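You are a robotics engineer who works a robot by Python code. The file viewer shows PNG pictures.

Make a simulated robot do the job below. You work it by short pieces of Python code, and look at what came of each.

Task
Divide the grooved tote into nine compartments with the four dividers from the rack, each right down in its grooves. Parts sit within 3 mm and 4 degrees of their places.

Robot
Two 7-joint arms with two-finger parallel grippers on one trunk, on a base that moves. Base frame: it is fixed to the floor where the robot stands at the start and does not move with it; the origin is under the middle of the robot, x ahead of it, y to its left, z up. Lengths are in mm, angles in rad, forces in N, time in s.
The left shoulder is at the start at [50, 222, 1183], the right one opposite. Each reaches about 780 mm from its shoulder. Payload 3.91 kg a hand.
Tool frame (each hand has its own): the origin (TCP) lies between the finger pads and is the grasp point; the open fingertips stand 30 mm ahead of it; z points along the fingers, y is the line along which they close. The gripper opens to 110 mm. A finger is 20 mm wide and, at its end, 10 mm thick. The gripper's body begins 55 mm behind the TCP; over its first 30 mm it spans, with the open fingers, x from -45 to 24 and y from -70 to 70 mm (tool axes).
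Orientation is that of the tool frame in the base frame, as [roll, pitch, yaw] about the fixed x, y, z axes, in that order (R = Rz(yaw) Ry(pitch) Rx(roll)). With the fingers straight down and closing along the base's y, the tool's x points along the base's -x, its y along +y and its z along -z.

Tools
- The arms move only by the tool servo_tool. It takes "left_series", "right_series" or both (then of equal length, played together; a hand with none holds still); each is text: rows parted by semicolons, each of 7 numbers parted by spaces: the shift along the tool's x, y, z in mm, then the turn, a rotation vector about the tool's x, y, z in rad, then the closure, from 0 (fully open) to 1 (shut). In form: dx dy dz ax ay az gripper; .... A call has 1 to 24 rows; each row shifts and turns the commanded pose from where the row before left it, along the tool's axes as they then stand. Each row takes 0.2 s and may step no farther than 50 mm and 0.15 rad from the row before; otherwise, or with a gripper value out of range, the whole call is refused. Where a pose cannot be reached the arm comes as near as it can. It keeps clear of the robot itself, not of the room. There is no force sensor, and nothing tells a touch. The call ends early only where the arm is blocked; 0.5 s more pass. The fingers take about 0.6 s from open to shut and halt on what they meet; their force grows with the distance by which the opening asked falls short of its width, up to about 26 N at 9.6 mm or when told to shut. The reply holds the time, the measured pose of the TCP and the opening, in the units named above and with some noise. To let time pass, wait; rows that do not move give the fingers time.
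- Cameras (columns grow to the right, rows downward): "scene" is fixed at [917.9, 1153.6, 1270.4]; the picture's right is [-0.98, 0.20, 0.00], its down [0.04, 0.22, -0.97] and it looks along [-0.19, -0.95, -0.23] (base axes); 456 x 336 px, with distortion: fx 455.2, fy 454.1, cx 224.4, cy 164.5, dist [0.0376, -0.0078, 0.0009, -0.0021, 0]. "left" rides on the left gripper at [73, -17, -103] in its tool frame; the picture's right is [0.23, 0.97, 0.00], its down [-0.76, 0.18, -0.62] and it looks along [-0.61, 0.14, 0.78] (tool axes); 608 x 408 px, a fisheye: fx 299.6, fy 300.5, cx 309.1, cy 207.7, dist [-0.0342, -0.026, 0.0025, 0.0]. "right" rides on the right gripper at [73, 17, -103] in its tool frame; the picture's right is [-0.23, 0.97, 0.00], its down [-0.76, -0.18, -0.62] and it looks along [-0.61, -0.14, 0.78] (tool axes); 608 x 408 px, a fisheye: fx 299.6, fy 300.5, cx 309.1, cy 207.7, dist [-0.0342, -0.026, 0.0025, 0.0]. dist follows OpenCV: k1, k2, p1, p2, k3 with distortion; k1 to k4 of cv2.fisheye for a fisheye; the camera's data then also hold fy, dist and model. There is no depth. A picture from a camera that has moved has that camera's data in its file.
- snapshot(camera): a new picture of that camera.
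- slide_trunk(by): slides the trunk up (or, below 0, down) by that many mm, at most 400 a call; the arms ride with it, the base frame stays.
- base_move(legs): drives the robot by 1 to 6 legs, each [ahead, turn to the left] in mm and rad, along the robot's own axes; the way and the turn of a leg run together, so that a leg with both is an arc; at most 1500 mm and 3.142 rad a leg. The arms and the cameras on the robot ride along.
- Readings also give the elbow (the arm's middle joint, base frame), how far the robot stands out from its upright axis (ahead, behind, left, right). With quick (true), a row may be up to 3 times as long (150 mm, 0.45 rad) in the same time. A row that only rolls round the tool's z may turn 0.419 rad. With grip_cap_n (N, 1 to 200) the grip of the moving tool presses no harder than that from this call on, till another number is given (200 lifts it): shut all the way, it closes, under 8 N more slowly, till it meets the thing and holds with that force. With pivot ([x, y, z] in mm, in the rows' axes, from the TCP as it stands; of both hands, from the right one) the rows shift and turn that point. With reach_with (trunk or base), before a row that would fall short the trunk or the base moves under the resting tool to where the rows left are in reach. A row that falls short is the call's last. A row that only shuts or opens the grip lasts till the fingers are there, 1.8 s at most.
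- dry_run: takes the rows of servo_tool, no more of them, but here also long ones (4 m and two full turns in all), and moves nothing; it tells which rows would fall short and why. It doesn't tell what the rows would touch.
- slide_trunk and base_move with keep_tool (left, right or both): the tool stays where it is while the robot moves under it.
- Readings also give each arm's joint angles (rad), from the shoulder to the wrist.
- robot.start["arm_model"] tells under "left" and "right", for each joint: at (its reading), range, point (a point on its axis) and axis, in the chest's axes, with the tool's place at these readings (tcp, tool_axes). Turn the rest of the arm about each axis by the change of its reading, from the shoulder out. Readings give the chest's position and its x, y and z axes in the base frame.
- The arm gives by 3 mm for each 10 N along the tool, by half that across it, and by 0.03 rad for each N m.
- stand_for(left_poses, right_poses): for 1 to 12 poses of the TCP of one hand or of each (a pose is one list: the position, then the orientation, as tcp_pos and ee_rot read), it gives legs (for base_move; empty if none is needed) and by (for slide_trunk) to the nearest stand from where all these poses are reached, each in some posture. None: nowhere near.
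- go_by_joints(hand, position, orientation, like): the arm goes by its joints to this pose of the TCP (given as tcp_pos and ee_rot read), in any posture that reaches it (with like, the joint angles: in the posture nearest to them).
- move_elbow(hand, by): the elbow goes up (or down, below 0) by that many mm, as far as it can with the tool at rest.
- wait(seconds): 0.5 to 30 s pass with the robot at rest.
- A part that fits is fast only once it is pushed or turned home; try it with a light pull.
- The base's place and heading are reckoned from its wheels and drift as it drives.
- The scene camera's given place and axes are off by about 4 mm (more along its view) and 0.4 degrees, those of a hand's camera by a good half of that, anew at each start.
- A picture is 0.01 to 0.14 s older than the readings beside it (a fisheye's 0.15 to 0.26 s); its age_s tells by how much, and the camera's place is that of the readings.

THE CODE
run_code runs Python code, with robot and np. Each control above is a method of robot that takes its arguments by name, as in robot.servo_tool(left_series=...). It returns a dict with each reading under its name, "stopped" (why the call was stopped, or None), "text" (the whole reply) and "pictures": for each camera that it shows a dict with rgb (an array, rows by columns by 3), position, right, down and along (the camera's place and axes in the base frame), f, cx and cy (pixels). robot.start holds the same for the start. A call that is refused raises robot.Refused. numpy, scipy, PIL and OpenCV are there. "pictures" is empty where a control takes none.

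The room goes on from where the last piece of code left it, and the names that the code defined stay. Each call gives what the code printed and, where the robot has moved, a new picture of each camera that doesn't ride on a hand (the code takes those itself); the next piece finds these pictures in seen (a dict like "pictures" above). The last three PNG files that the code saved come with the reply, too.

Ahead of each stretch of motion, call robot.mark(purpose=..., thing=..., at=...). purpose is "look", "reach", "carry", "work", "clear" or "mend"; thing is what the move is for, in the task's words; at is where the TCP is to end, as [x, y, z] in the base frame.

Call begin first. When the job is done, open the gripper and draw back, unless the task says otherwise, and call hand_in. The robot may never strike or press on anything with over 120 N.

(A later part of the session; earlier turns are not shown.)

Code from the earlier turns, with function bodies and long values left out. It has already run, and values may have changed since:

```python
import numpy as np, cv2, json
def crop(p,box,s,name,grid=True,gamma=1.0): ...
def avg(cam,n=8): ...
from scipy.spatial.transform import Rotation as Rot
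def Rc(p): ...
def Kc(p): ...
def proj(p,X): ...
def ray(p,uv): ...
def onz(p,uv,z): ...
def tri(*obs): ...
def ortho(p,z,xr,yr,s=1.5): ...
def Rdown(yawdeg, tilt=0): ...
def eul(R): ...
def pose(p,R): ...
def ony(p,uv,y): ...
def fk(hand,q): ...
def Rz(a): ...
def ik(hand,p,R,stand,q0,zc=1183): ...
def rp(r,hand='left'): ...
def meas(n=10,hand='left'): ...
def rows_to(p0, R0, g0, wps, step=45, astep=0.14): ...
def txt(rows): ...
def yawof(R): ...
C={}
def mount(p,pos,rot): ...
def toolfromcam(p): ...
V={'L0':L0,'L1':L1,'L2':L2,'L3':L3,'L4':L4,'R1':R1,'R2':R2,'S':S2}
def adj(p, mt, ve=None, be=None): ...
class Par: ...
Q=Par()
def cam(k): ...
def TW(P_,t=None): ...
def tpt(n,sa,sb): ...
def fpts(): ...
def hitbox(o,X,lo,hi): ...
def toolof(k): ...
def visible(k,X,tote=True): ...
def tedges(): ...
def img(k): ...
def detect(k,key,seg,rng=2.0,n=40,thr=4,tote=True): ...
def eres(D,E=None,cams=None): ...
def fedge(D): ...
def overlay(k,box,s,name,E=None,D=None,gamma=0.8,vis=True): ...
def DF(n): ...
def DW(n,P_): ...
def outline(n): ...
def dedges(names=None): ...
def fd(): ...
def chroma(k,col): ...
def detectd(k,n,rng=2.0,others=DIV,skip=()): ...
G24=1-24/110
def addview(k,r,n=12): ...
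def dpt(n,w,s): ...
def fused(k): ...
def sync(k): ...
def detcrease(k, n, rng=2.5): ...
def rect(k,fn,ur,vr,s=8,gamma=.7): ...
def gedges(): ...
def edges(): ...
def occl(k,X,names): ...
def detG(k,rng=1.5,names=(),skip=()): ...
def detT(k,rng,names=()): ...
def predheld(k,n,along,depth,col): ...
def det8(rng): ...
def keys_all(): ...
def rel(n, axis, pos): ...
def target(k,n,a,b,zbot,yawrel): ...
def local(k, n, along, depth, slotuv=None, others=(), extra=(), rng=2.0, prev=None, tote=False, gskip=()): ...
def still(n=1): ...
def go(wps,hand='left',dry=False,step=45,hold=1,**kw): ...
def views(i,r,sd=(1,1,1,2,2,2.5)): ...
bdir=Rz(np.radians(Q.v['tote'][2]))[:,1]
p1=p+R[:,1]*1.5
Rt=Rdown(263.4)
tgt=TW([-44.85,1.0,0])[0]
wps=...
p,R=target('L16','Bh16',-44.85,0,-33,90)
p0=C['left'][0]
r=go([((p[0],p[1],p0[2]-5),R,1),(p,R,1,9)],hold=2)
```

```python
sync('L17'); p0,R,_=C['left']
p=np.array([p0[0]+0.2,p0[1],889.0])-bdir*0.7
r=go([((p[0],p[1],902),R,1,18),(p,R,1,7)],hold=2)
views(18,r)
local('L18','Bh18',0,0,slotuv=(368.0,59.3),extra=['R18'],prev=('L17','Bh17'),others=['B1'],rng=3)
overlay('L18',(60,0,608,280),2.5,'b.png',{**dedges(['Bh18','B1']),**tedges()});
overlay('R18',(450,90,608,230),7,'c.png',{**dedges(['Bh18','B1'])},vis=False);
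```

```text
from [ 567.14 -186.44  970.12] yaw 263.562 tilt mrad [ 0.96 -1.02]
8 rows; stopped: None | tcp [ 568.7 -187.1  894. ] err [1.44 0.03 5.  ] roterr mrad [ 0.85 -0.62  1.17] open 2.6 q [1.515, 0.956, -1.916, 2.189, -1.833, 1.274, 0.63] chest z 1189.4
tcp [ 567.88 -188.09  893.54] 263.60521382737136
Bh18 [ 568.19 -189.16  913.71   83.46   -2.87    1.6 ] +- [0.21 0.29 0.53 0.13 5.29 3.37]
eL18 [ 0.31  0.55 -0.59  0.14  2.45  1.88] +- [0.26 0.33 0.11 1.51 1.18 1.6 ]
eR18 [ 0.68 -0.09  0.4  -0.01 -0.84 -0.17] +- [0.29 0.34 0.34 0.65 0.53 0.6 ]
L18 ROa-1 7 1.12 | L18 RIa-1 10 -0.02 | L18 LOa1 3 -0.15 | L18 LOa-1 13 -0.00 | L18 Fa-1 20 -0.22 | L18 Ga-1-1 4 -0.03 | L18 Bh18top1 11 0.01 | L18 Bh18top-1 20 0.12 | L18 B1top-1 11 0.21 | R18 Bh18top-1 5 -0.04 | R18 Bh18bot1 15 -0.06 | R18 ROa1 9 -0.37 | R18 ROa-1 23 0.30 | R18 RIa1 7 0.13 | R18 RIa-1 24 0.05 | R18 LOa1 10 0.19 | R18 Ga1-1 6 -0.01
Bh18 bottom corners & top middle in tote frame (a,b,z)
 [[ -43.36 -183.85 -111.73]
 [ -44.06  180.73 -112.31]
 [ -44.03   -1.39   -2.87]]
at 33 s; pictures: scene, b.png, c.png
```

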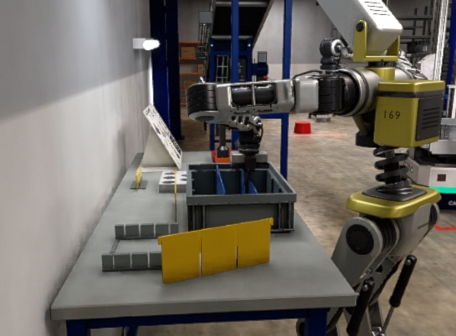

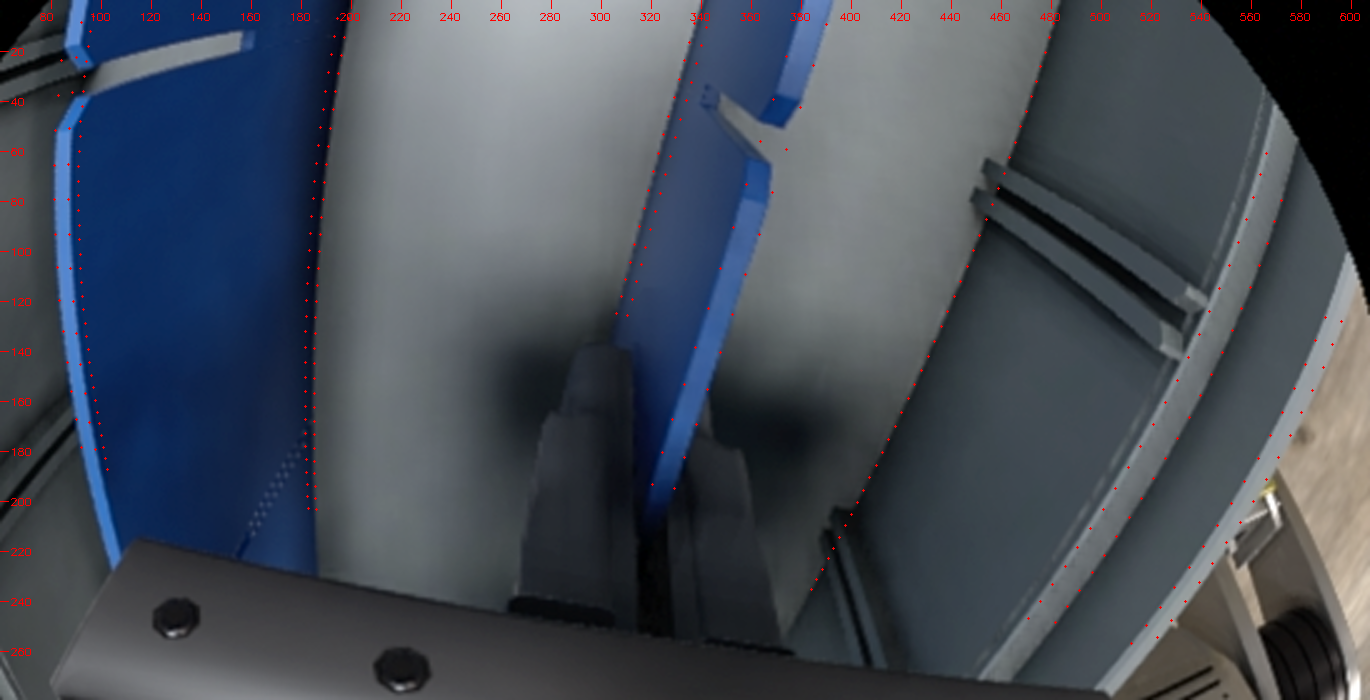

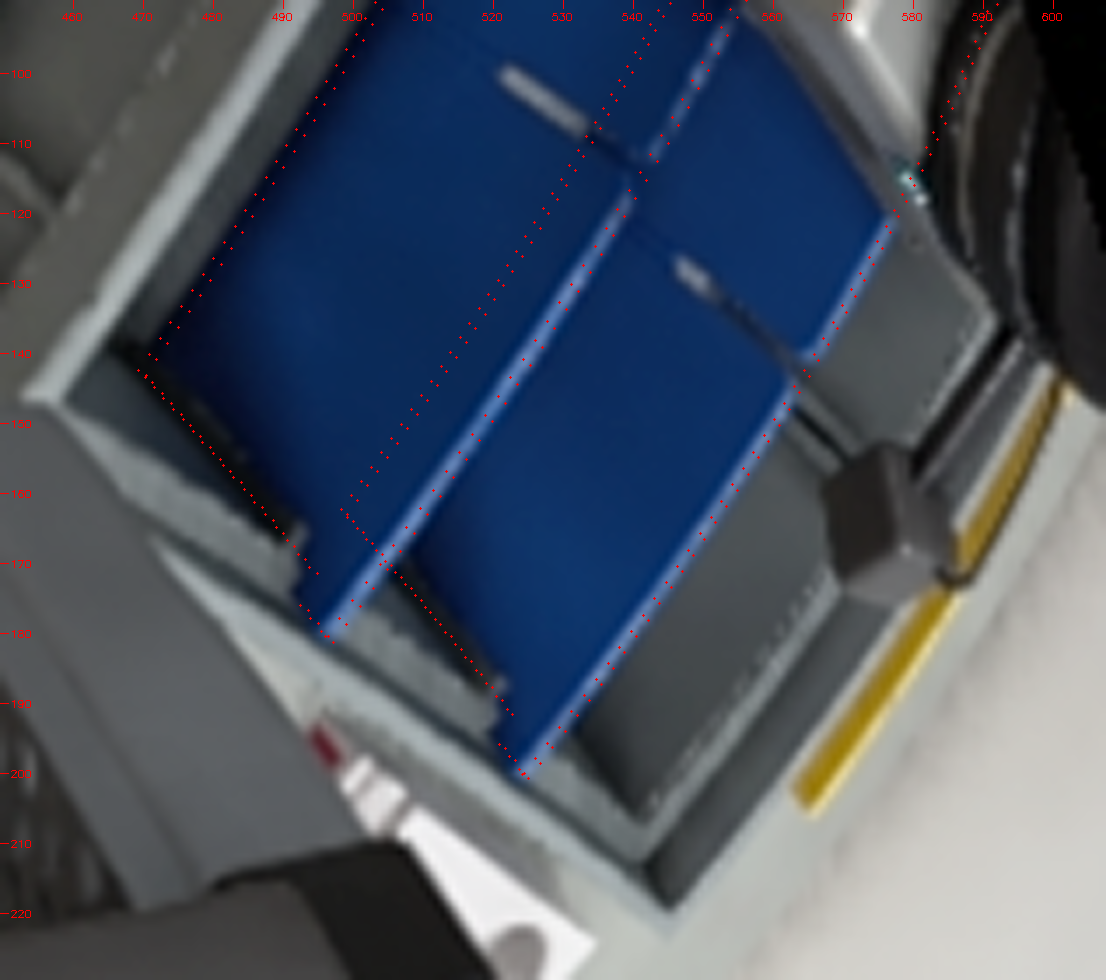

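```python
p,R=fused('L18'); C['left']=(np.array([p[0],p[1],889.0]),R,1.0)
p1=np.array([p[0]-0.5,p[1],892.3])+bdir*1.1
robot.mark(purpose="clear",thing="second blue divider",at=[float(p[0]),float(p[1]),965])
r=go([(p1,R,1.0),(p1,R,1.0),(p1,R,G24),(p1+[0,0,72],R,G24,36)],hold=0)
Ry2=Rdown(264.8)
robot.mark(purpose="reach",thing="yellow divider behind the tote",at=[795.8,-218,887.3])
r=go([((600,-192,985),Ry2,G24,50),((770,-215,985),Ry2,G24,50),((795.8,-218,962),Ry2,G24,50)],hold=2)
views(19,r)
Q.v['B2'][:]=Q.v['Bh18']; Q.v['B2'][:2]+=bdir[:2]*1.1; Q.m['B2']=Q.v['B2'].copy()
overlay('L19',(120,0,608,280),2.8,'a.png',{**dedges(['Y2','B1','B2']),**tedges()});
```

```text
5 rows; stopped: None | tcp [ 567.7 -186.4  966.4] err [0.19 0.6  2.1 ] roterr mrad [-2.05  0.68  0.41] open 23.9 q [1.656, 1.007, -1.798, 2.265, -1.637, 1.422, 0.613] chest z 1189.2
8 rows; stopped: None | tcp [ 796.4 -216.2  963.3] err [0.6 1.8 1.3] roterr mrad [-1.05 -0.5  -1.45] open 23.9 q [1.604, 1.091, -1.737, 1.506, -1.548, 1.436, -0.211] chest z 1189.2
tcp [ 795.86 -216.7   962.81] 264.77355666373023
at 36 s; pictures: scene, a.png
```

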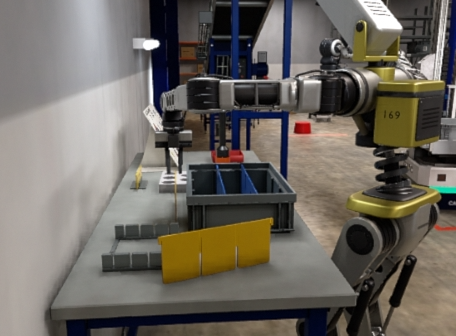

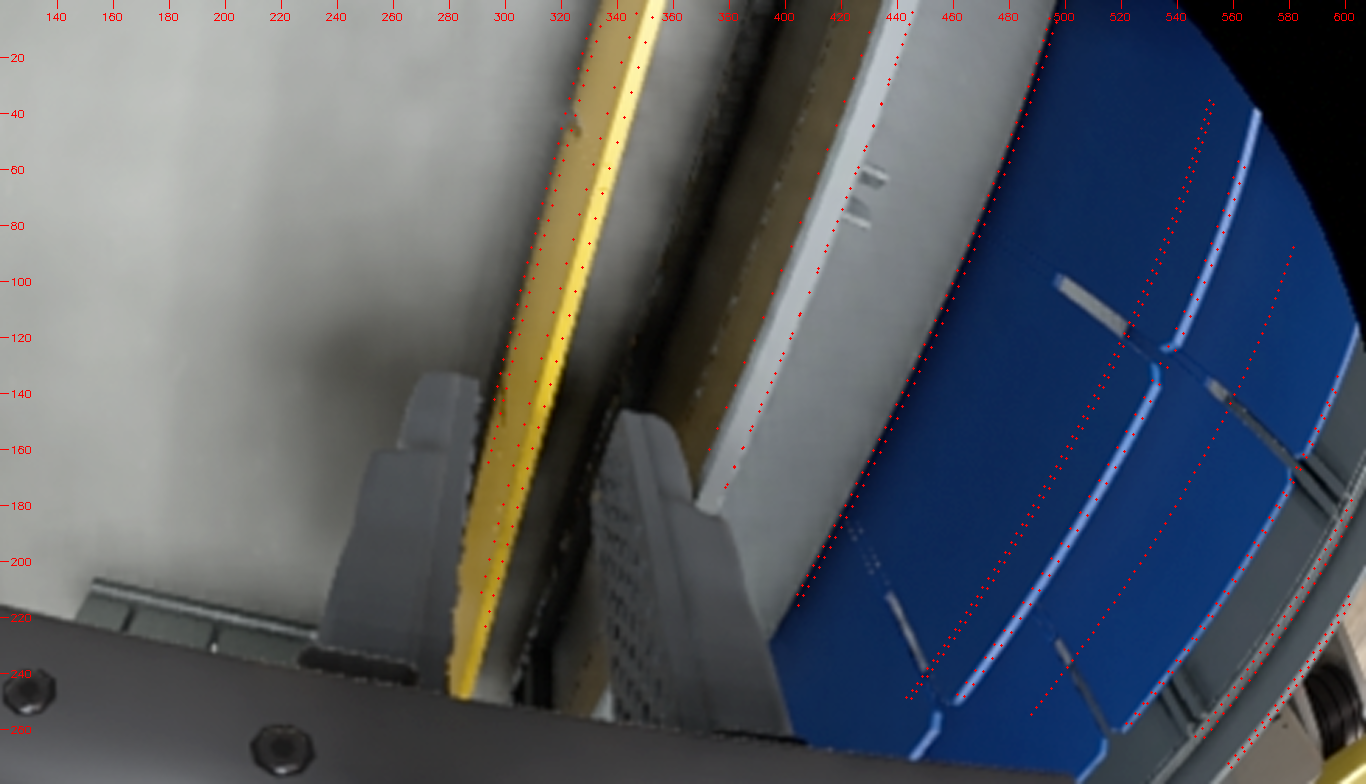

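```python
def gripframe(k):
    # frame of a well-held divider as the camera sees it, moved to view k: origin at its top middle
    outs=[]
    for k0,n0 in (('L10','Bh10'),('L11','Bh11'),('L16','Bh16'),('L17','Bh17')):
        c0=cam(k0); o0,R0=DF(n0); c1=cam(k); M=Rc(c1).T@Rc(c0); outs.append((c1['position']+M@(o0-c0['position']),M@R0))
    return np.mean([o for o,_ in outs],0),Rot.from_matrix([R for _,R in outs]).mean().as_matrix()
def fitfree(k,n,others=(),rng=3,pts=(),usetote=True):
    Q.m[n]=Q.v[n].copy(); Q.sd[n]=np.array([1.5,1.5,.7,.3,3,2])
    names=[n]+list(others)
    for r in (rng,1.25):
        Dl=(detT(k,min(r,2),names) if usetote else [])+detectd(k,n,r,others=others)+detcrease(k,n,r)
        def f():
            e=np.concatenate([e*d['w']/(0.35*np.sqrt(max(1,len(e)/4))) for e,d in zip(eres(Dl,{**tedges(),**dedges(names)}),Dl)])
            for w,s,uv in pts: e=np.r_[e,(proj(cam(k),dpt(n,w,s))[0]-uv)/0.6]
            return e
        Q.solve(f,[n,'e'+k],loss='soft_l1')
    Q.show([n,'e'+k]); print(' | '.join('%s %d %.2f'%(''.join(map(str,d['key'])),len(e),np.median(e)) for d,e in zip(Dl,eres(Dl,{**tedges(),**dedges(names)}))))
    og,Rg=gripframe(k); o,R=DF(n)
    print('offset in grip frame (along,lateral,up)',Rg.T@(o-og),'rot mrad',1000*Rot.from_matrix(Rg.T@R).as_rotvec())
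    return o-og, R@Rg.T
d,dR=fitfree('L19','Y2',['B1','B2'])
print(d)
crop(V['L19'],(290,0,380,90),9,'a.png',gamma=.8);
```

```text
Y2 [ 795.02 -217.94  907.33   84.64   -3.26    0.04] +- [0.27 1.49 0.69 0.13 2.01 2.  ]
eL19 [ 0.65 -0.07  0.1  -0.3   0.68 -0.45] +- [0.18 0.99 0.59 1.81 1.39 1.74]
ROa1 10 -0.00 | ROa-1 9 0.36 | RIa1 12 0.01 | RIa-1 11 -0.25 | LOa-1 14 -0.14 | Y2top1 26 -0.08 | Y2bot-1 26 -0.10 | Y2top-1 66 -0.03
offset in grip frame (along,lateral,up) [ -0.1    2.44 -76.75] rot mrad [0.13 0.65 2.13]
[ -2.18   0.15 -76.76]
at 36 s; pictures: a.png
```

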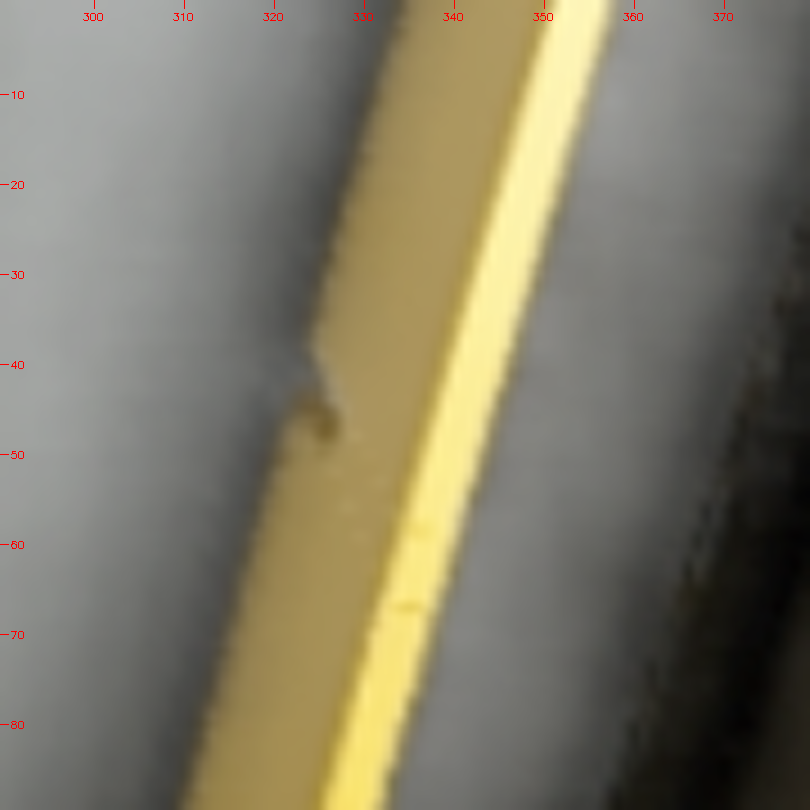

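```python
sync('L19'); p0,R0,_=C['left']
p=p0+d; R=dR@R0
r=go([((p[0],p[1],p0[2]-20),R,G24),(p,R,G24,20)],hold=2)
views(20,r)
d,dR=fitfree('L20','Y2',['B1','B2'],rng=4)
overlay('L20',(200,0,560,280),3.6,'a.png',{**dedges(['Y2']),**tedges()});
```

```text
from [ 795.86 -216.7   962.81] yaw 264.774 tilt mrad [ 0.95 -1.  ]
6 rows; stopped: None | tcp [ 794.7 -217.3  888.5] err [ 1.02 -0.75  2.45] roterr mrad [ 0.41 -1.73 -3.11] open 23.9 q [1.457, 1.049, -1.761, 1.454, -1.597, 1.278, -0.209] chest z 1183.6
tcp [ 794.64 -217.62  887.77] 264.8165059493291
Y2 [ 795.16 -217.95  907.36   84.67   -2.37    0.02] +- [0.39 1.49 0.65 0.13 1.94 1.99]
eL20 [-1.48  0.18 -0.79 -0.15  0.11 -0.45] +- [0.35 0.99 0.52 1.73 1.27 1.79]
ROa1 5 -0.49 | RIa1 10 0.39 | LOa-1 6 -0.01 | Y2top1 14 0.03 | Y2bot-1 22 -0.02 | Y2top-1 36 -0.05
offset in grip frame (along,lateral,up) [ 0.72 -0.73 -0.57] rot mrad [2.12 2.7  1.15]
at 38 s; pictures: scene, a.png
```

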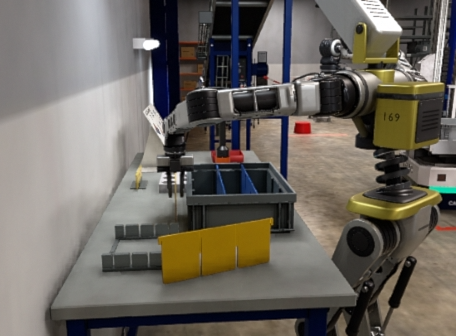

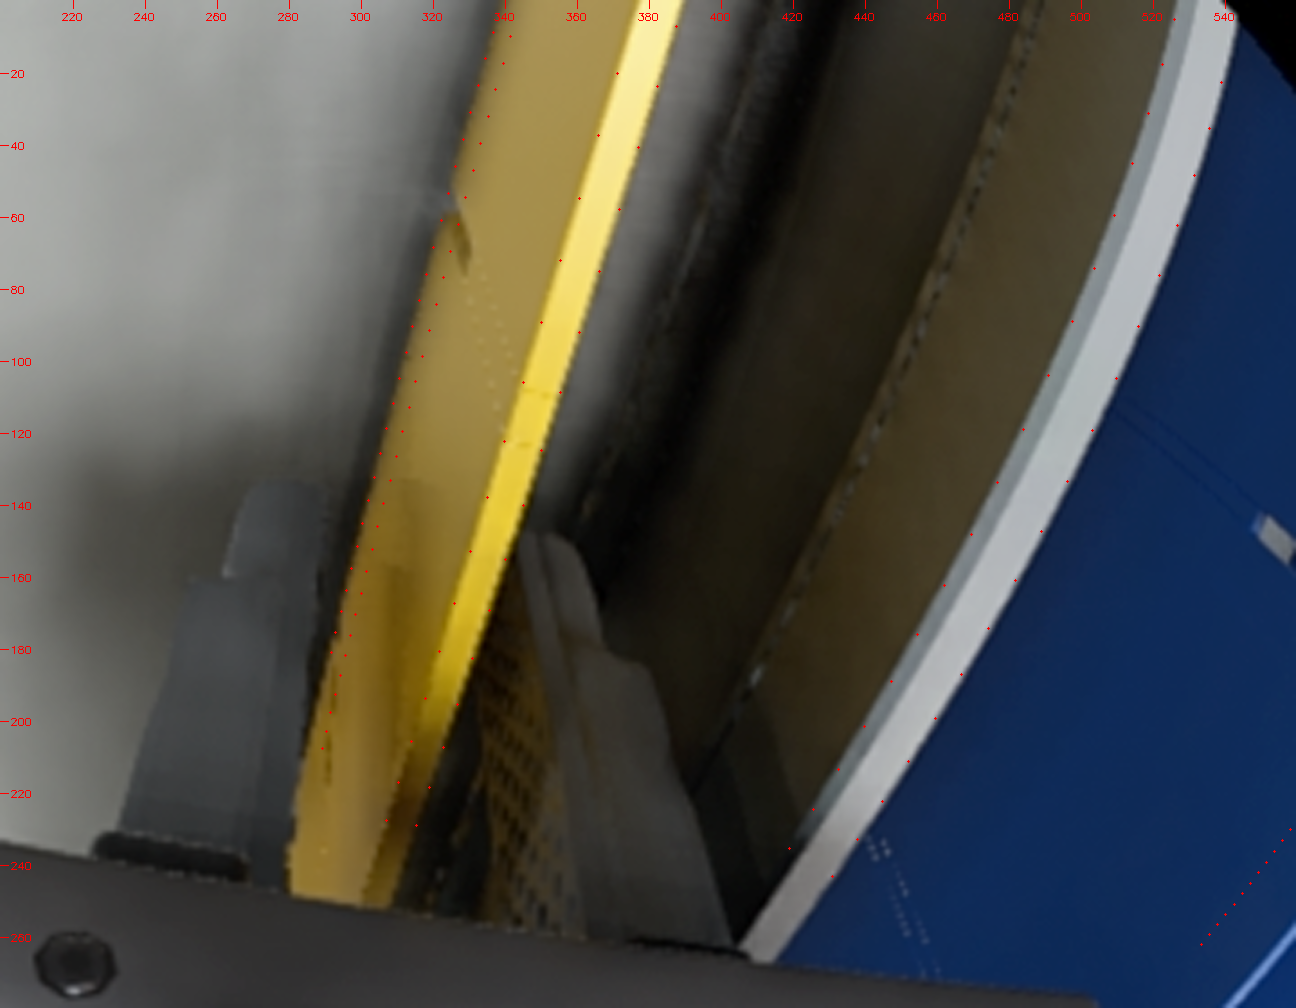

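```python
sync('L20'); p,R,g=C['left']
r=go([(p,R,1.0)],hold=0)
addview('L21',r,8); print(fused('L21')[0],yawof(fused('L21')[1]))
crop(V['L21'],(295,30,385,140),8,'a.png',gamma=1.2);
```

```text
from [ 794.64 -217.62  887.77] yaw 264.817 tilt mrad [ 2.31 -0.19]
1 rows; stopped: None | tcp [ 794.8 -217.3  888.5] err [0.16 0.32 0.73] roterr mrad [-1.04 -0.18 -1.73] open 2.5 q [1.457, 1.049, -1.761, 1.454, -1.597, 1.276, -0.208] chest z 1183.7
[ 794.75 -217.59  887.75] 264.8283191863771
at 38 s; pictures: scene, a.png
```

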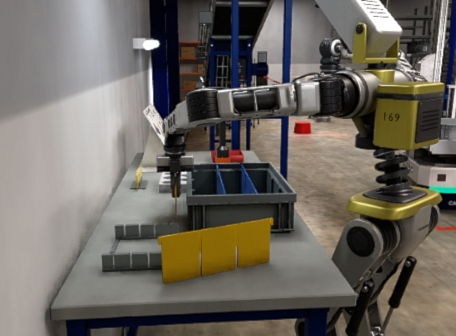

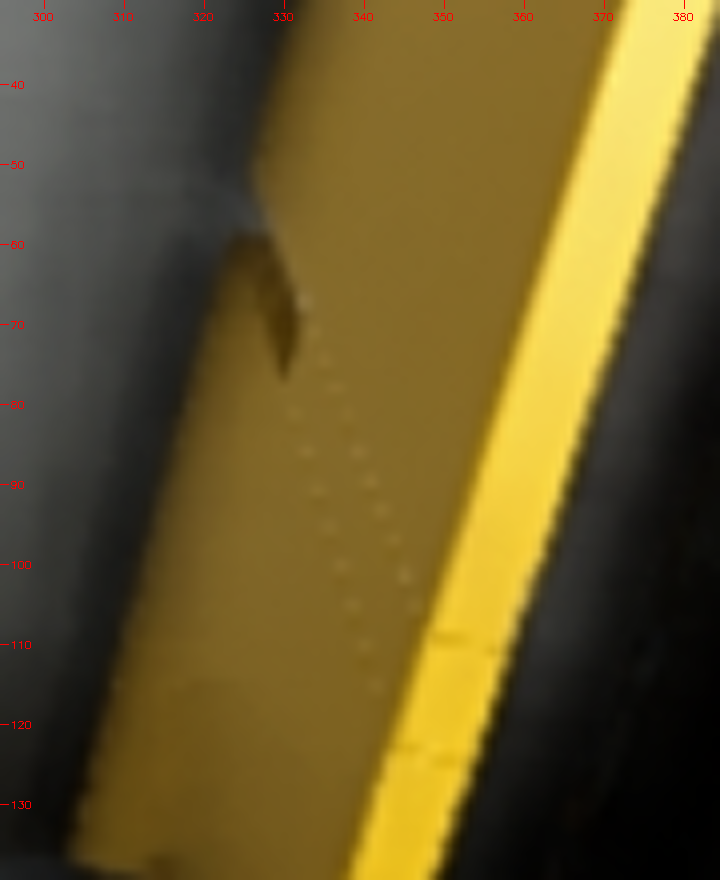

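```python
sync('L21'); p,R,g=C['left']
Rt=Rdown(173.4); tgt=TW([0.4,-61.3,0])[0]; print(tgt)
wps=[(p+[0,0,25],R,1,25),(p+[0,0,128],R,1,38),((778,-221,1040),Rdown(257),1),((630,-250,1042),Rdown(181),1),((tgt[0]+3,tgt[1],1032),Rt,1),((tgt[0],tgt[1],1013),Rt,1)]
go(wps,dry=True)
robot.mark(purpose="carry",thing="first yellow divider",at=[float(tgt[0]),float(tgt[1]),893])
r=go(wps,hold=2)
views(22,r)
crop(V['L22'],(295,30,385,140),7,'a.png',gamma=1.2);
overlay('L22',(40,0,608,280),2.45,'b.png',{**dedges(['B2','B1']),**tedges(),**gedges()});
crop(V['R22'],(450,70,608,230),6,'c.png',gamma=.8);
```

```text
from [ 794.75 -217.59  887.75] yaw 264.828 tilt mrad [ 2.54 -0.39]
[ 605.38 -253.81  916.58]
17 every row is in reach
19 rows; stopped: None | tcp [ 605.6 -254.  1012.5] err [ 0.22 -0.19 -0.5 ] roterr mrad [1.26 5.9  5.6 ] open 2.9 q [1.689, 0.883, -1.635, 1.95, -1.485, 1.566, -1.15] chest z 1178.2
tcp [ 605.61 -253.47 1012.25] 173.78060547755751
at 42 s; pictures: scene, a.png, b.png, c.png
```

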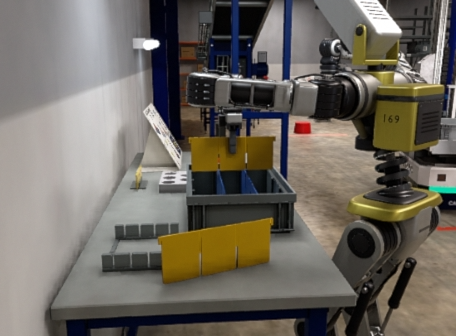

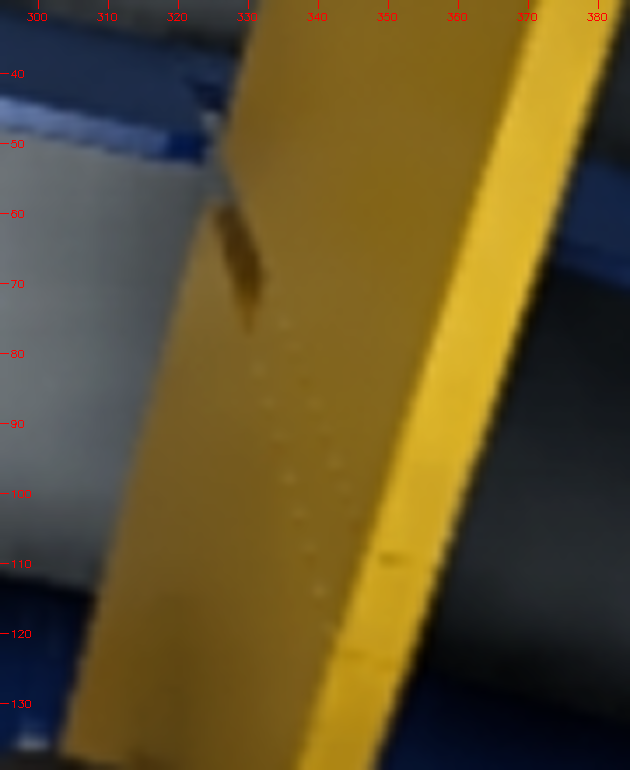

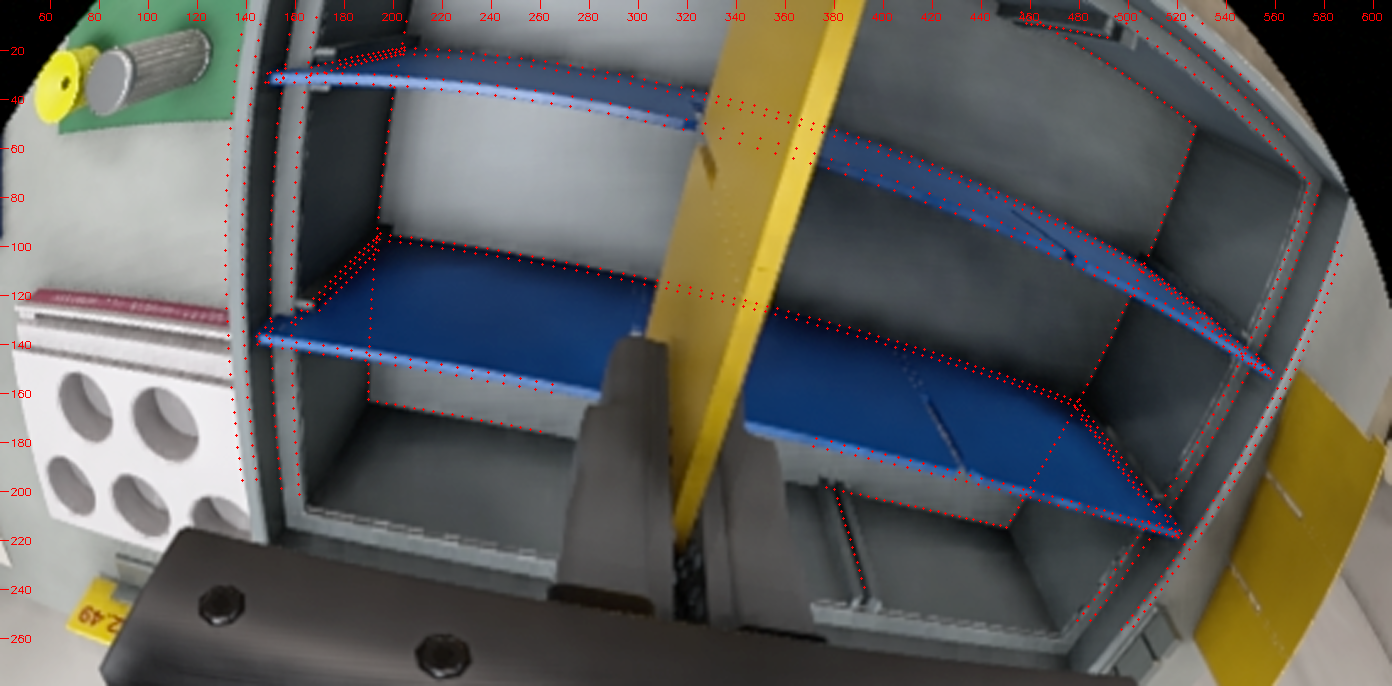

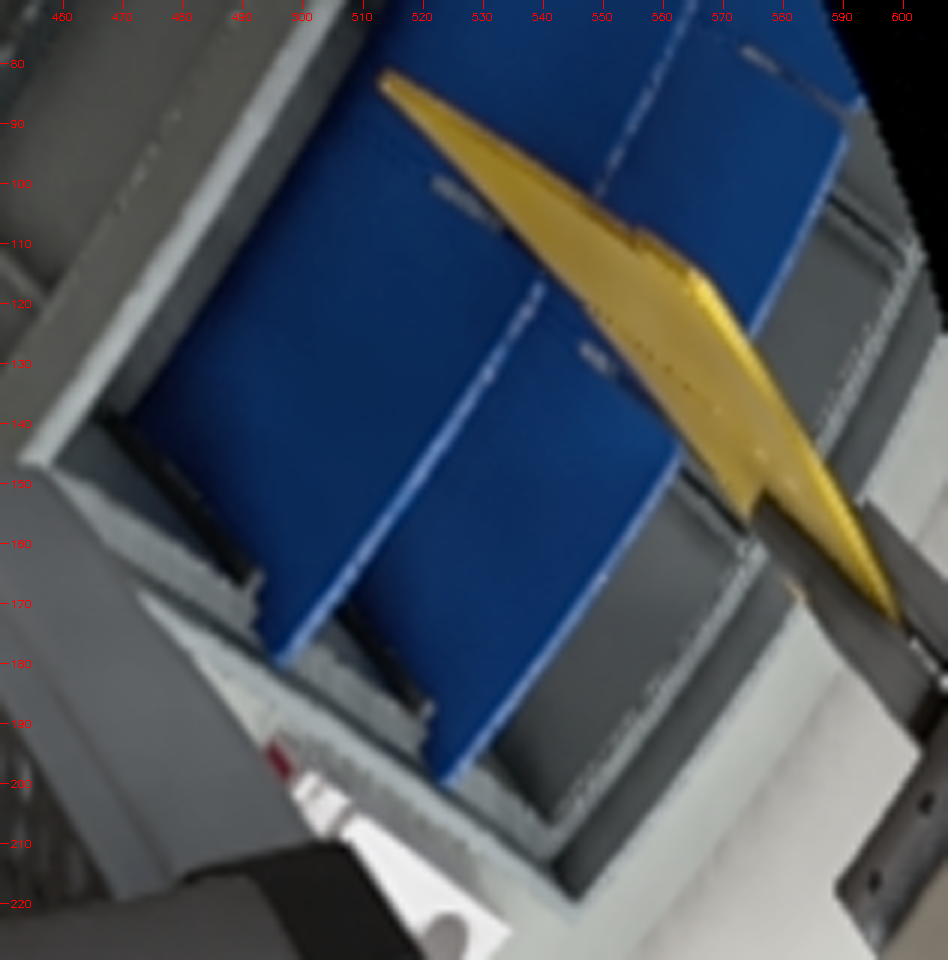

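```python
_dpt2=dpt
def dpt(n,w,s):
    if w=='S' and n.startswith('Yh'): return DW(n,[s*44.85,0,0])[0]
    return _dpt2(n,w,s)
Q.v['dY'][2]=Q.v['dB'][2]=18; Q.v['dY'][4]=3.0
local('L22','Yh22',0,0,slotuv=(350.3,116.7),extra=['S22','R22'],prev=('L17','Bh17'),others=['B1','B2'],rng=3)
overlay('S22',(180,125,300,205),11,'a.png',{**dedges(['Yh22','B1','B2'])},vis=False);
overlay('R22',(490,70,608,180),8,'c.png',{**dedges(['Yh22'])},vis=False);
```

```text
Yh22 [ 606.19 -255.29 1034.03   -6.53   -0.74    4.58] +- [0.35 0.32 0.75 0.11 1.76 4.24]
eL22 [-0.12 -0.66  0.48 -0.49  1.53  0.38] +- [0.24 0.33 0.18 0.87 0.92 0.56]
eR22 [ 0.8  -0.08  0.35 -0.06 -0.66 -0.17] +- [0.29 0.3  0.34 0.64 0.53 0.6 ]
L22 ROb1 21 0.39 | L22 ROb-1 24 -0.02 | L22 RIb1 33 -0.22 | L22 RIa-1 6 -0.06 | L22 RIb-1 26 0.34 | L22 LOb1 31 0.01 | L22 LOa-1 11 -0.11 | L22 LOb-1 23 -0.17 | L22 Fa1 20 -0.08 | L22 Fb1 23 0.05 | L22 Fa-1 12 -0.16 | L22 Fb-1 12 -0.19 | L22 Ga11 14 0.04 | L22 Yh22top1 12 -0.12 | L22 Yh22bot-1 16 -0.04 | L22 Yh22top-1 30 -0.11 | L22 B1top-1 47 0.44 | L22 B1bot1 10 -0.12 | L22 B1e+1 5 1.23 | L22 B1r+1 4 0.12 | L22 B2top-1 55 -0.21 | L22 B2bot1 47 -0.36 | L22 B2e+1 13 -0.41 | L22 B2r+1 4 0.15 | L22 B2r-1 3 0.16 | S22 Yh22top-1 41 -0.11 | S22 Yh22bot1 44 -0.27 | S22 Yh22e+-1 14 -0.04 | S22 Yh22e-1 14 0.47 | R22 Yh22top1 22 -0.21 | R22 Yh22bot-1 36 -0.08 | R22 Yh22e-1 14 -0.13 | R22 Yh22r-1 4 0.26 | R22 ROa-1 23 0.36 | R22 RIa1 5 -0.02 | R22 RIa-1 24 -0.01 | R22 LOa1 8 -0.15 | R22 Ga1-1 6 -0.04
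Yh22 bottom corners & top middle in tote frame (a,b,z)
 [[-131.54  -63.03    8.51]
 [ 133.3   -62.48    7.29]
 [   1.38  -62.67  117.45]]
at 42 s; pictures: a.png, c.png
```

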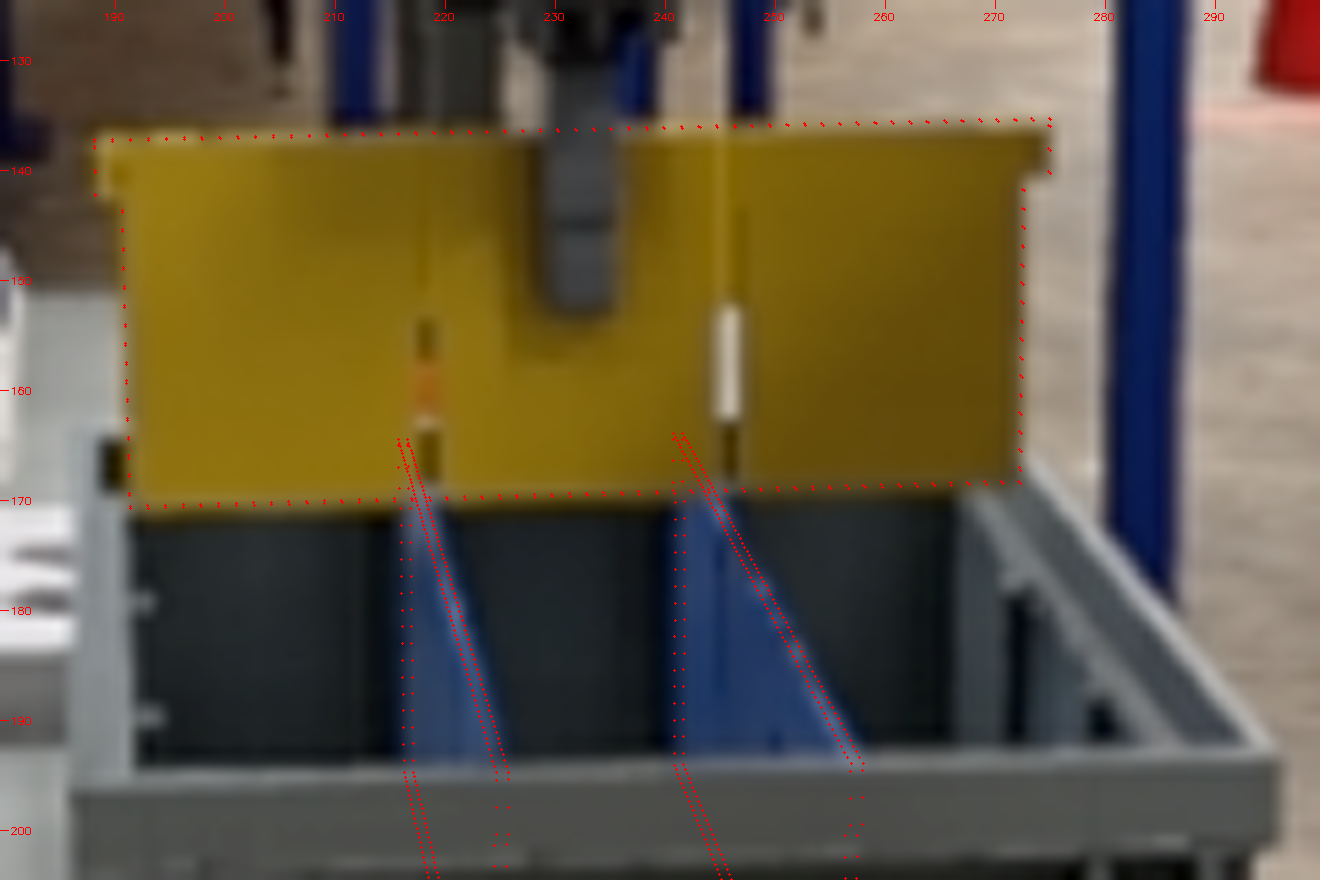

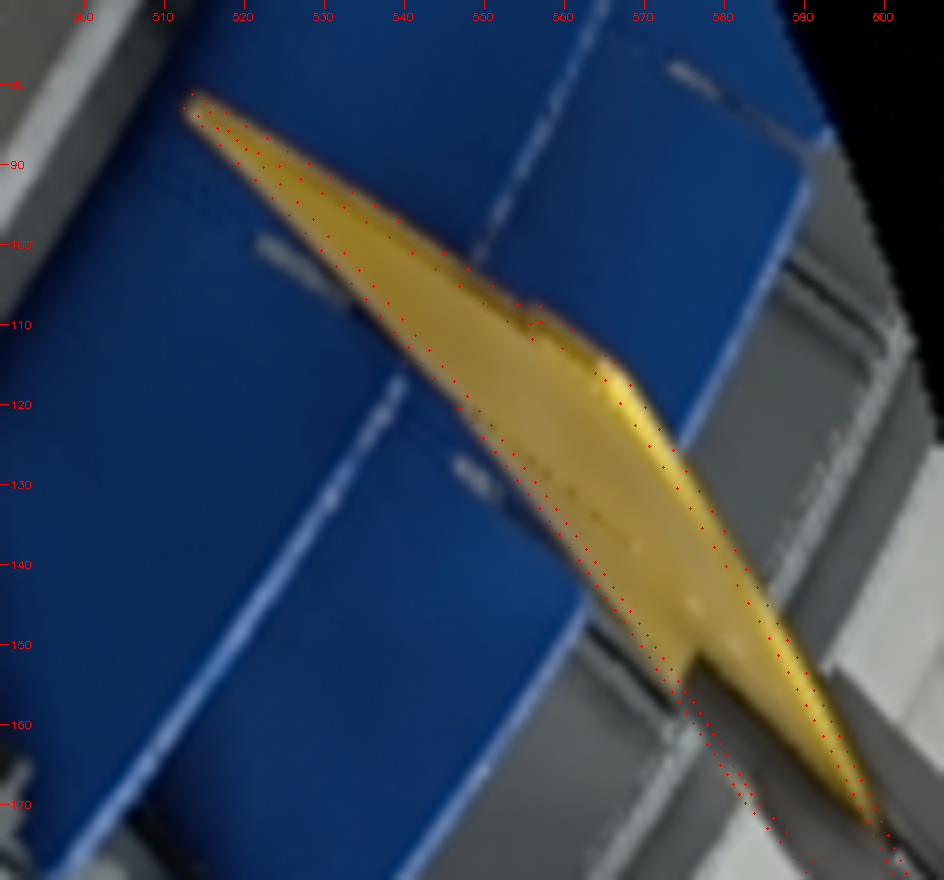

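```python
sync('L22')
p,R=target('L22','Yh22',0,-61.3,-33,0); print(p,yawof(R),R[:2,2]*1000)
p0=C['left'][0]
r=go([((p[0],p[1],p0[2]-6),R,1),(p,R,1,12)],hold=2)
views(23,r)
local('L23','Yh23',0,0,slotuv=(350.3,116.7),extra=['S23','R23'],prev=('L22','Yh22'),others=['B1','B2'],rng=2.5)
crop(V['L23'],(295,30,385,140),7,'a.png',gamma=1.2);
overlay('L23',(40,0,608,280),2.45,'b.png',{**dedges(['B2','B1']),**tedges(),**gedges()});
crop(V['R23'],(480,55,608,180),8,'c.png',gamma=.8);
```

```text
from [ 605.61 -253.47 1012.25] yaw 173.781 tilt mrad [-5.17  1.73]
[ 604.5  -251.94  971.34] 173.66089034771963 [-0.53  1.94]
6 rows; stopped: None | tcp [ 603.5 -252.   970.8] err [-1.   -0.06 -0.54] roterr mrad [-2.75 -2.45  0.04] open 2.9 q [1.632, 0.881, -1.703, 1.963, -1.571, 1.477, -1.133] chest z 1178.0
tcp [ 603.74 -252.17  971.33] 173.72147526410927
Yh23 [ 604.12 -253.37  992.59   -6.54   -3.2    -6.02] +- [0.35 0.33 0.77 0.11 1.79 4.28]
eL23 [-0.43  0.46 -1.   -0.2   0.43  1.93] +- [0.23 0.36 0.18 0.97 1.06 0.67]
eR23 [ 0.71  0.    0.38  0.05 -0.72 -0.  ] +- [0.29 0.31 0.34 0.64 0.52 0.64]
L23 ROb1 19 0.60 | L23 ROb-1 18 -0.10 | L23 RIb1 23 -0.20 | L23 RIb-1 20 0.37 | L23 LOb1 22 0.01 | L23 LOb-1 17 -0.26 | L23 Fb1 19 0.14 | L23 Fa-1 11 -0.32 | L23 Fb-1 10 -0.15 | L23 Ga11 6 -0.01 | L23 Yh23top1 12 -0.13 | L23 Yh23bot-1 13 0.00 | L23 Yh23top-1 30 -0.10 | L23 B1top-1 47 0.21 | L23 B1bot1 7 -0.21 | L23 B1e+1 3 1.32 | L23 B1r+1 4 -0.21 | L23 B2top-1 57 -0.32 | L23 B2bot1 46 -0.25 | L23 B2e+1 14 -0.23 | L23 B2r+1 3 0.43 | S23 Yh23top-1 41 -0.25 | S23 Yh23bot1 36 -0.31 | S23 Yh23e+-1 13 -0.01 | S23 Yh23e-1 13 0.75 | R23 Yh23top1 22 -0.17 | R23 Yh23bot-1 22 -0.23 | R23 Yh23e-1 11 -0.12 | R23 Yh23r-1 4 0.13 | R23 ROa1 3 0.10 | R23 ROa-1 23 0.24 | R23 RIa1 6 0.04 | R23 RIa-1 24 -0.01 |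 R23 LOa1 9 -0.27
Yh23 bottom corners & top middle in tote frame (a,b,z)
 [[-132.66  -61.6   -34.33]
 [ 132.18  -61.11  -32.74]
 [  -0.9   -61.01   76.01]]
at 43 s; pictures: scene, a.png, b.png, c.png
```

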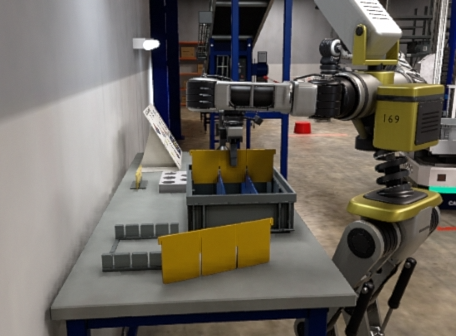

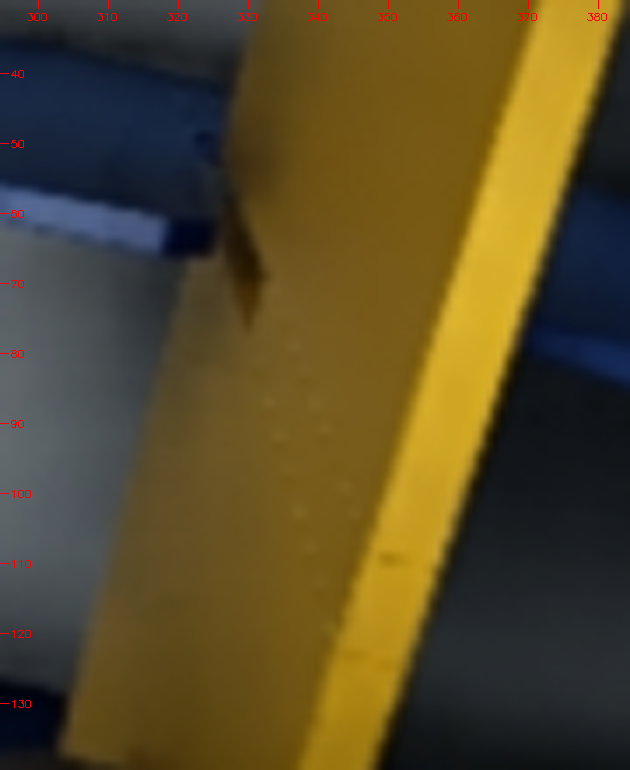

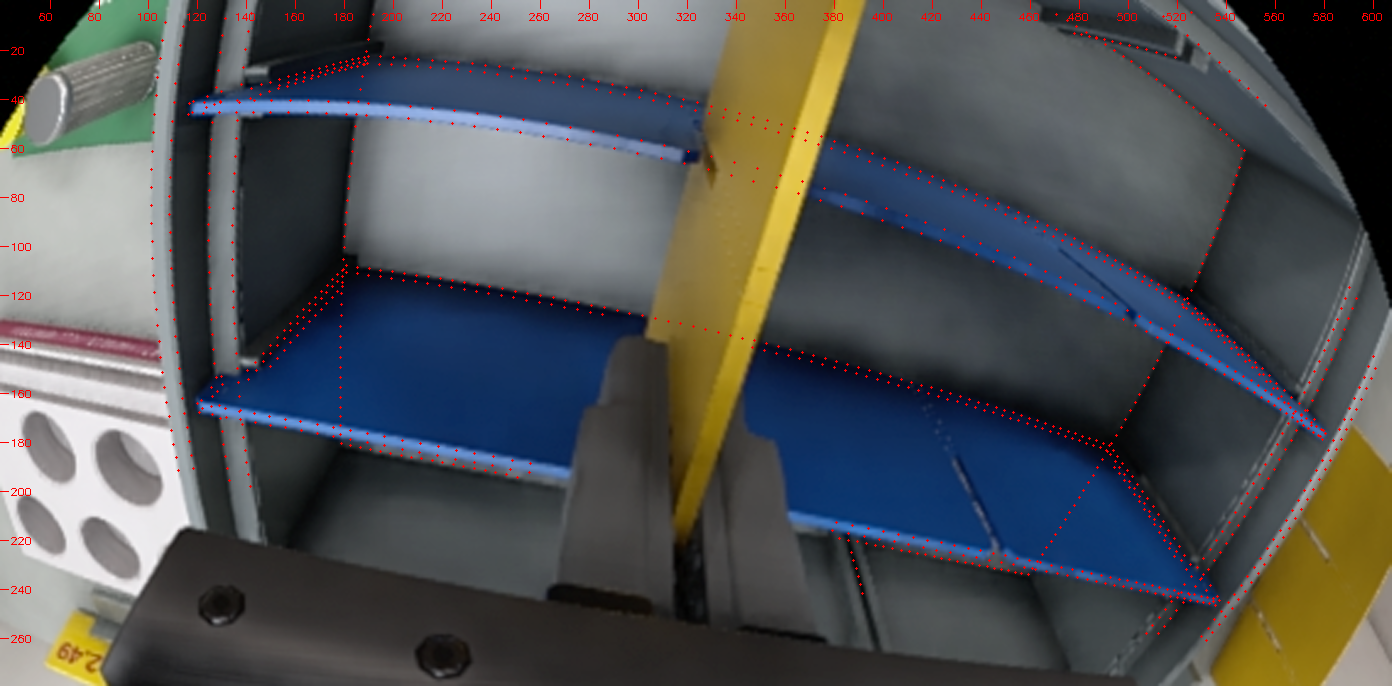

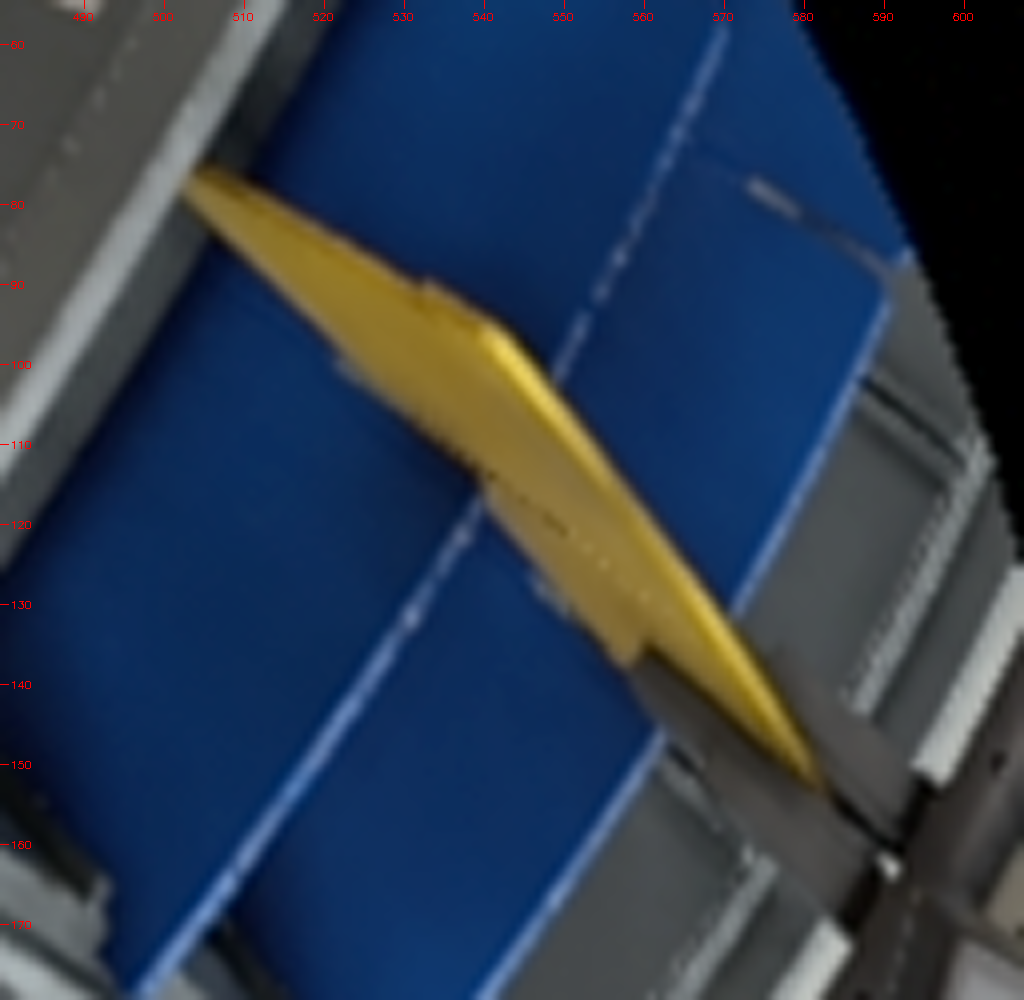

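```python
sync('L23'); p0,R0,_=C['left']
R=Rot.from_rotvec([0.001,0.003,-0.001]).as_matrix()@R0
p=p0+[0.6,-0.2,-38]
r=go([(p,R,1,13)],hold=1)
views(24,r)
local('L24','Yh24',0,0,slotuv=(350.3,116.7),extra=['R24'],prev=('L23','Yh23'),others=['B1','B2'],rng=3)
crop(V['L24'],(295,30,385,140),7,'a.png',gamma=1.2);
```

```text
from [ 603.74 -252.17  971.33] yaw 173.721 tilt mrad [ 2.87 -1.33]
4 rows; stopped: None | tcp [ 604.  -251.1  933.7] err [-0.34  1.27  0.37] roterr mrad [-4.45 -1.61 -1.01] open 2.9 q [1.555, 0.878, -1.74, 1.951, -1.653, 1.405, -1.133] chest z 1178.0
tcp [ 604.2  -251.68  933.62] 173.63751465649284
Yh24 [ 605.45 -253.65  957.44   -6.68   -5.86   -2.96] +- [0.49 0.4  1.25 0.12 2.05 4.8 ]
eL24 [ 0.7   0.16  1.84 -1.13  1.44  3.25] +- [0.21 0.42 0.22 1.16 1.3  0.77]
eR24 [ 0.15 -0.53  0.23 -0.49 -0.63 -0.49] +- [0.31 0.32 0.35 0.64 0.57 0.65]
L24 RIb1 13 -0.02 | L24 RIb-1 9 -0.25 | L24 LOb1 6 0.24 | L24 LOb-1 9 1.22 | L24 Fa-1 12 -0.94 | L24 Fb-1 9 0.09 | L24 Yh24top1 11 -0.12 | L24 Yh24bot-1 7 0.03 | L24 Yh24top-1 29 -0.11 | L24 B2top-1 57 0.25 | L24 B2bot1 43 -0.39 | L24 B2e+1 14 0.00 | L24 B2r+1 4 0.52 | R24 Yh24top1 22 -0.31 | R24 Yh24bot-1 9 0.01 | R24 Yh24e-1 6 -0.15 | R24 Yh24r-1 4 0.08 | R24 ROa-1 23 0.16 | R24 RIa-1 23 -0.09 | R24 LOa1 10 0.74
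Yh24 bottom corners & top middle in tote frame (a,b,z)
 [[-131.64  -61.69  -69.08]
 [ 133.2   -61.84  -68.3 ]
 [   0.45  -61.13   40.86]]
at 44 s; pictures: scene, a.png
```

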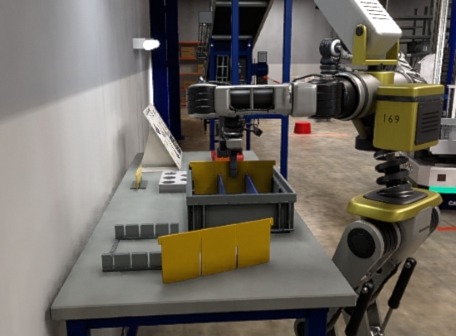

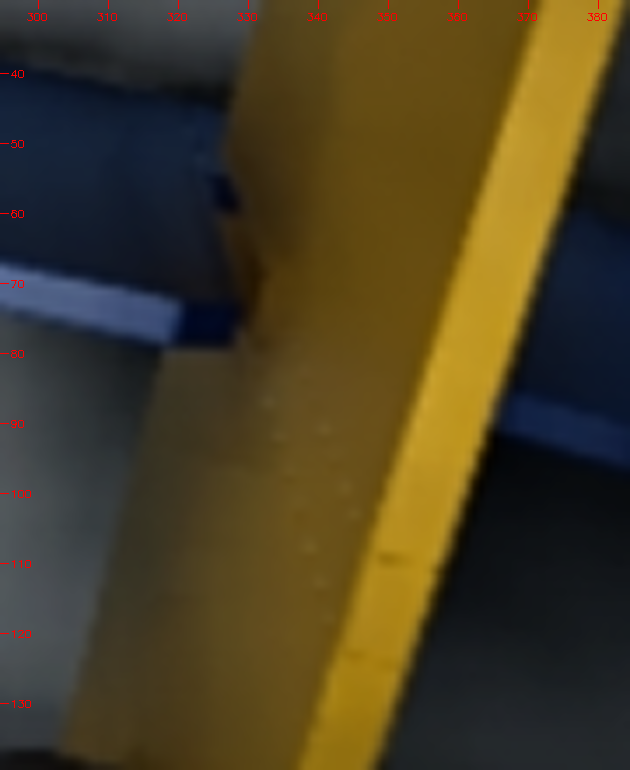

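```python
sync('L24'); p0,R0,_=C['left']
R=Rot.from_rotvec([0.003,0.001,0]).as_matrix()@R0
p=np.array([p0[0],p0[1]-0.3,888.5])
r=go([((p[0],p[1],902),R,1,17),(p,R,1,7)],hold=2)
views(25,r)
crop(V['L25'],(0,0,608,280),2.3,'a.png',gamma=.9);
crop(V['R25'],(450,40,608,230),6,'c.png',gamma=.8);
crop(V['S25'],(180,140,305,215),10,'b.png',gamma=.7);
```

```text
from [ 604.2  -251.68  933.62] yaw 173.638 tilt mrad [ 1.18 -4.18]
6 rows; stopped: None | tcp [ 605.6 -252.6  893.4] err [ 1.4  -0.62  4.9 ] roterr mrad [-0.62 -1.63  1.46] open 2.9 q [1.471, 0.85, -1.773, 1.902, -1.726, 1.333, -1.136] chest z 1179.8
tcp [ 605.18 -253.09  893.35] 173.6931796337526
at 46 s; pictures: scene, a.png, c.png, b.png
```

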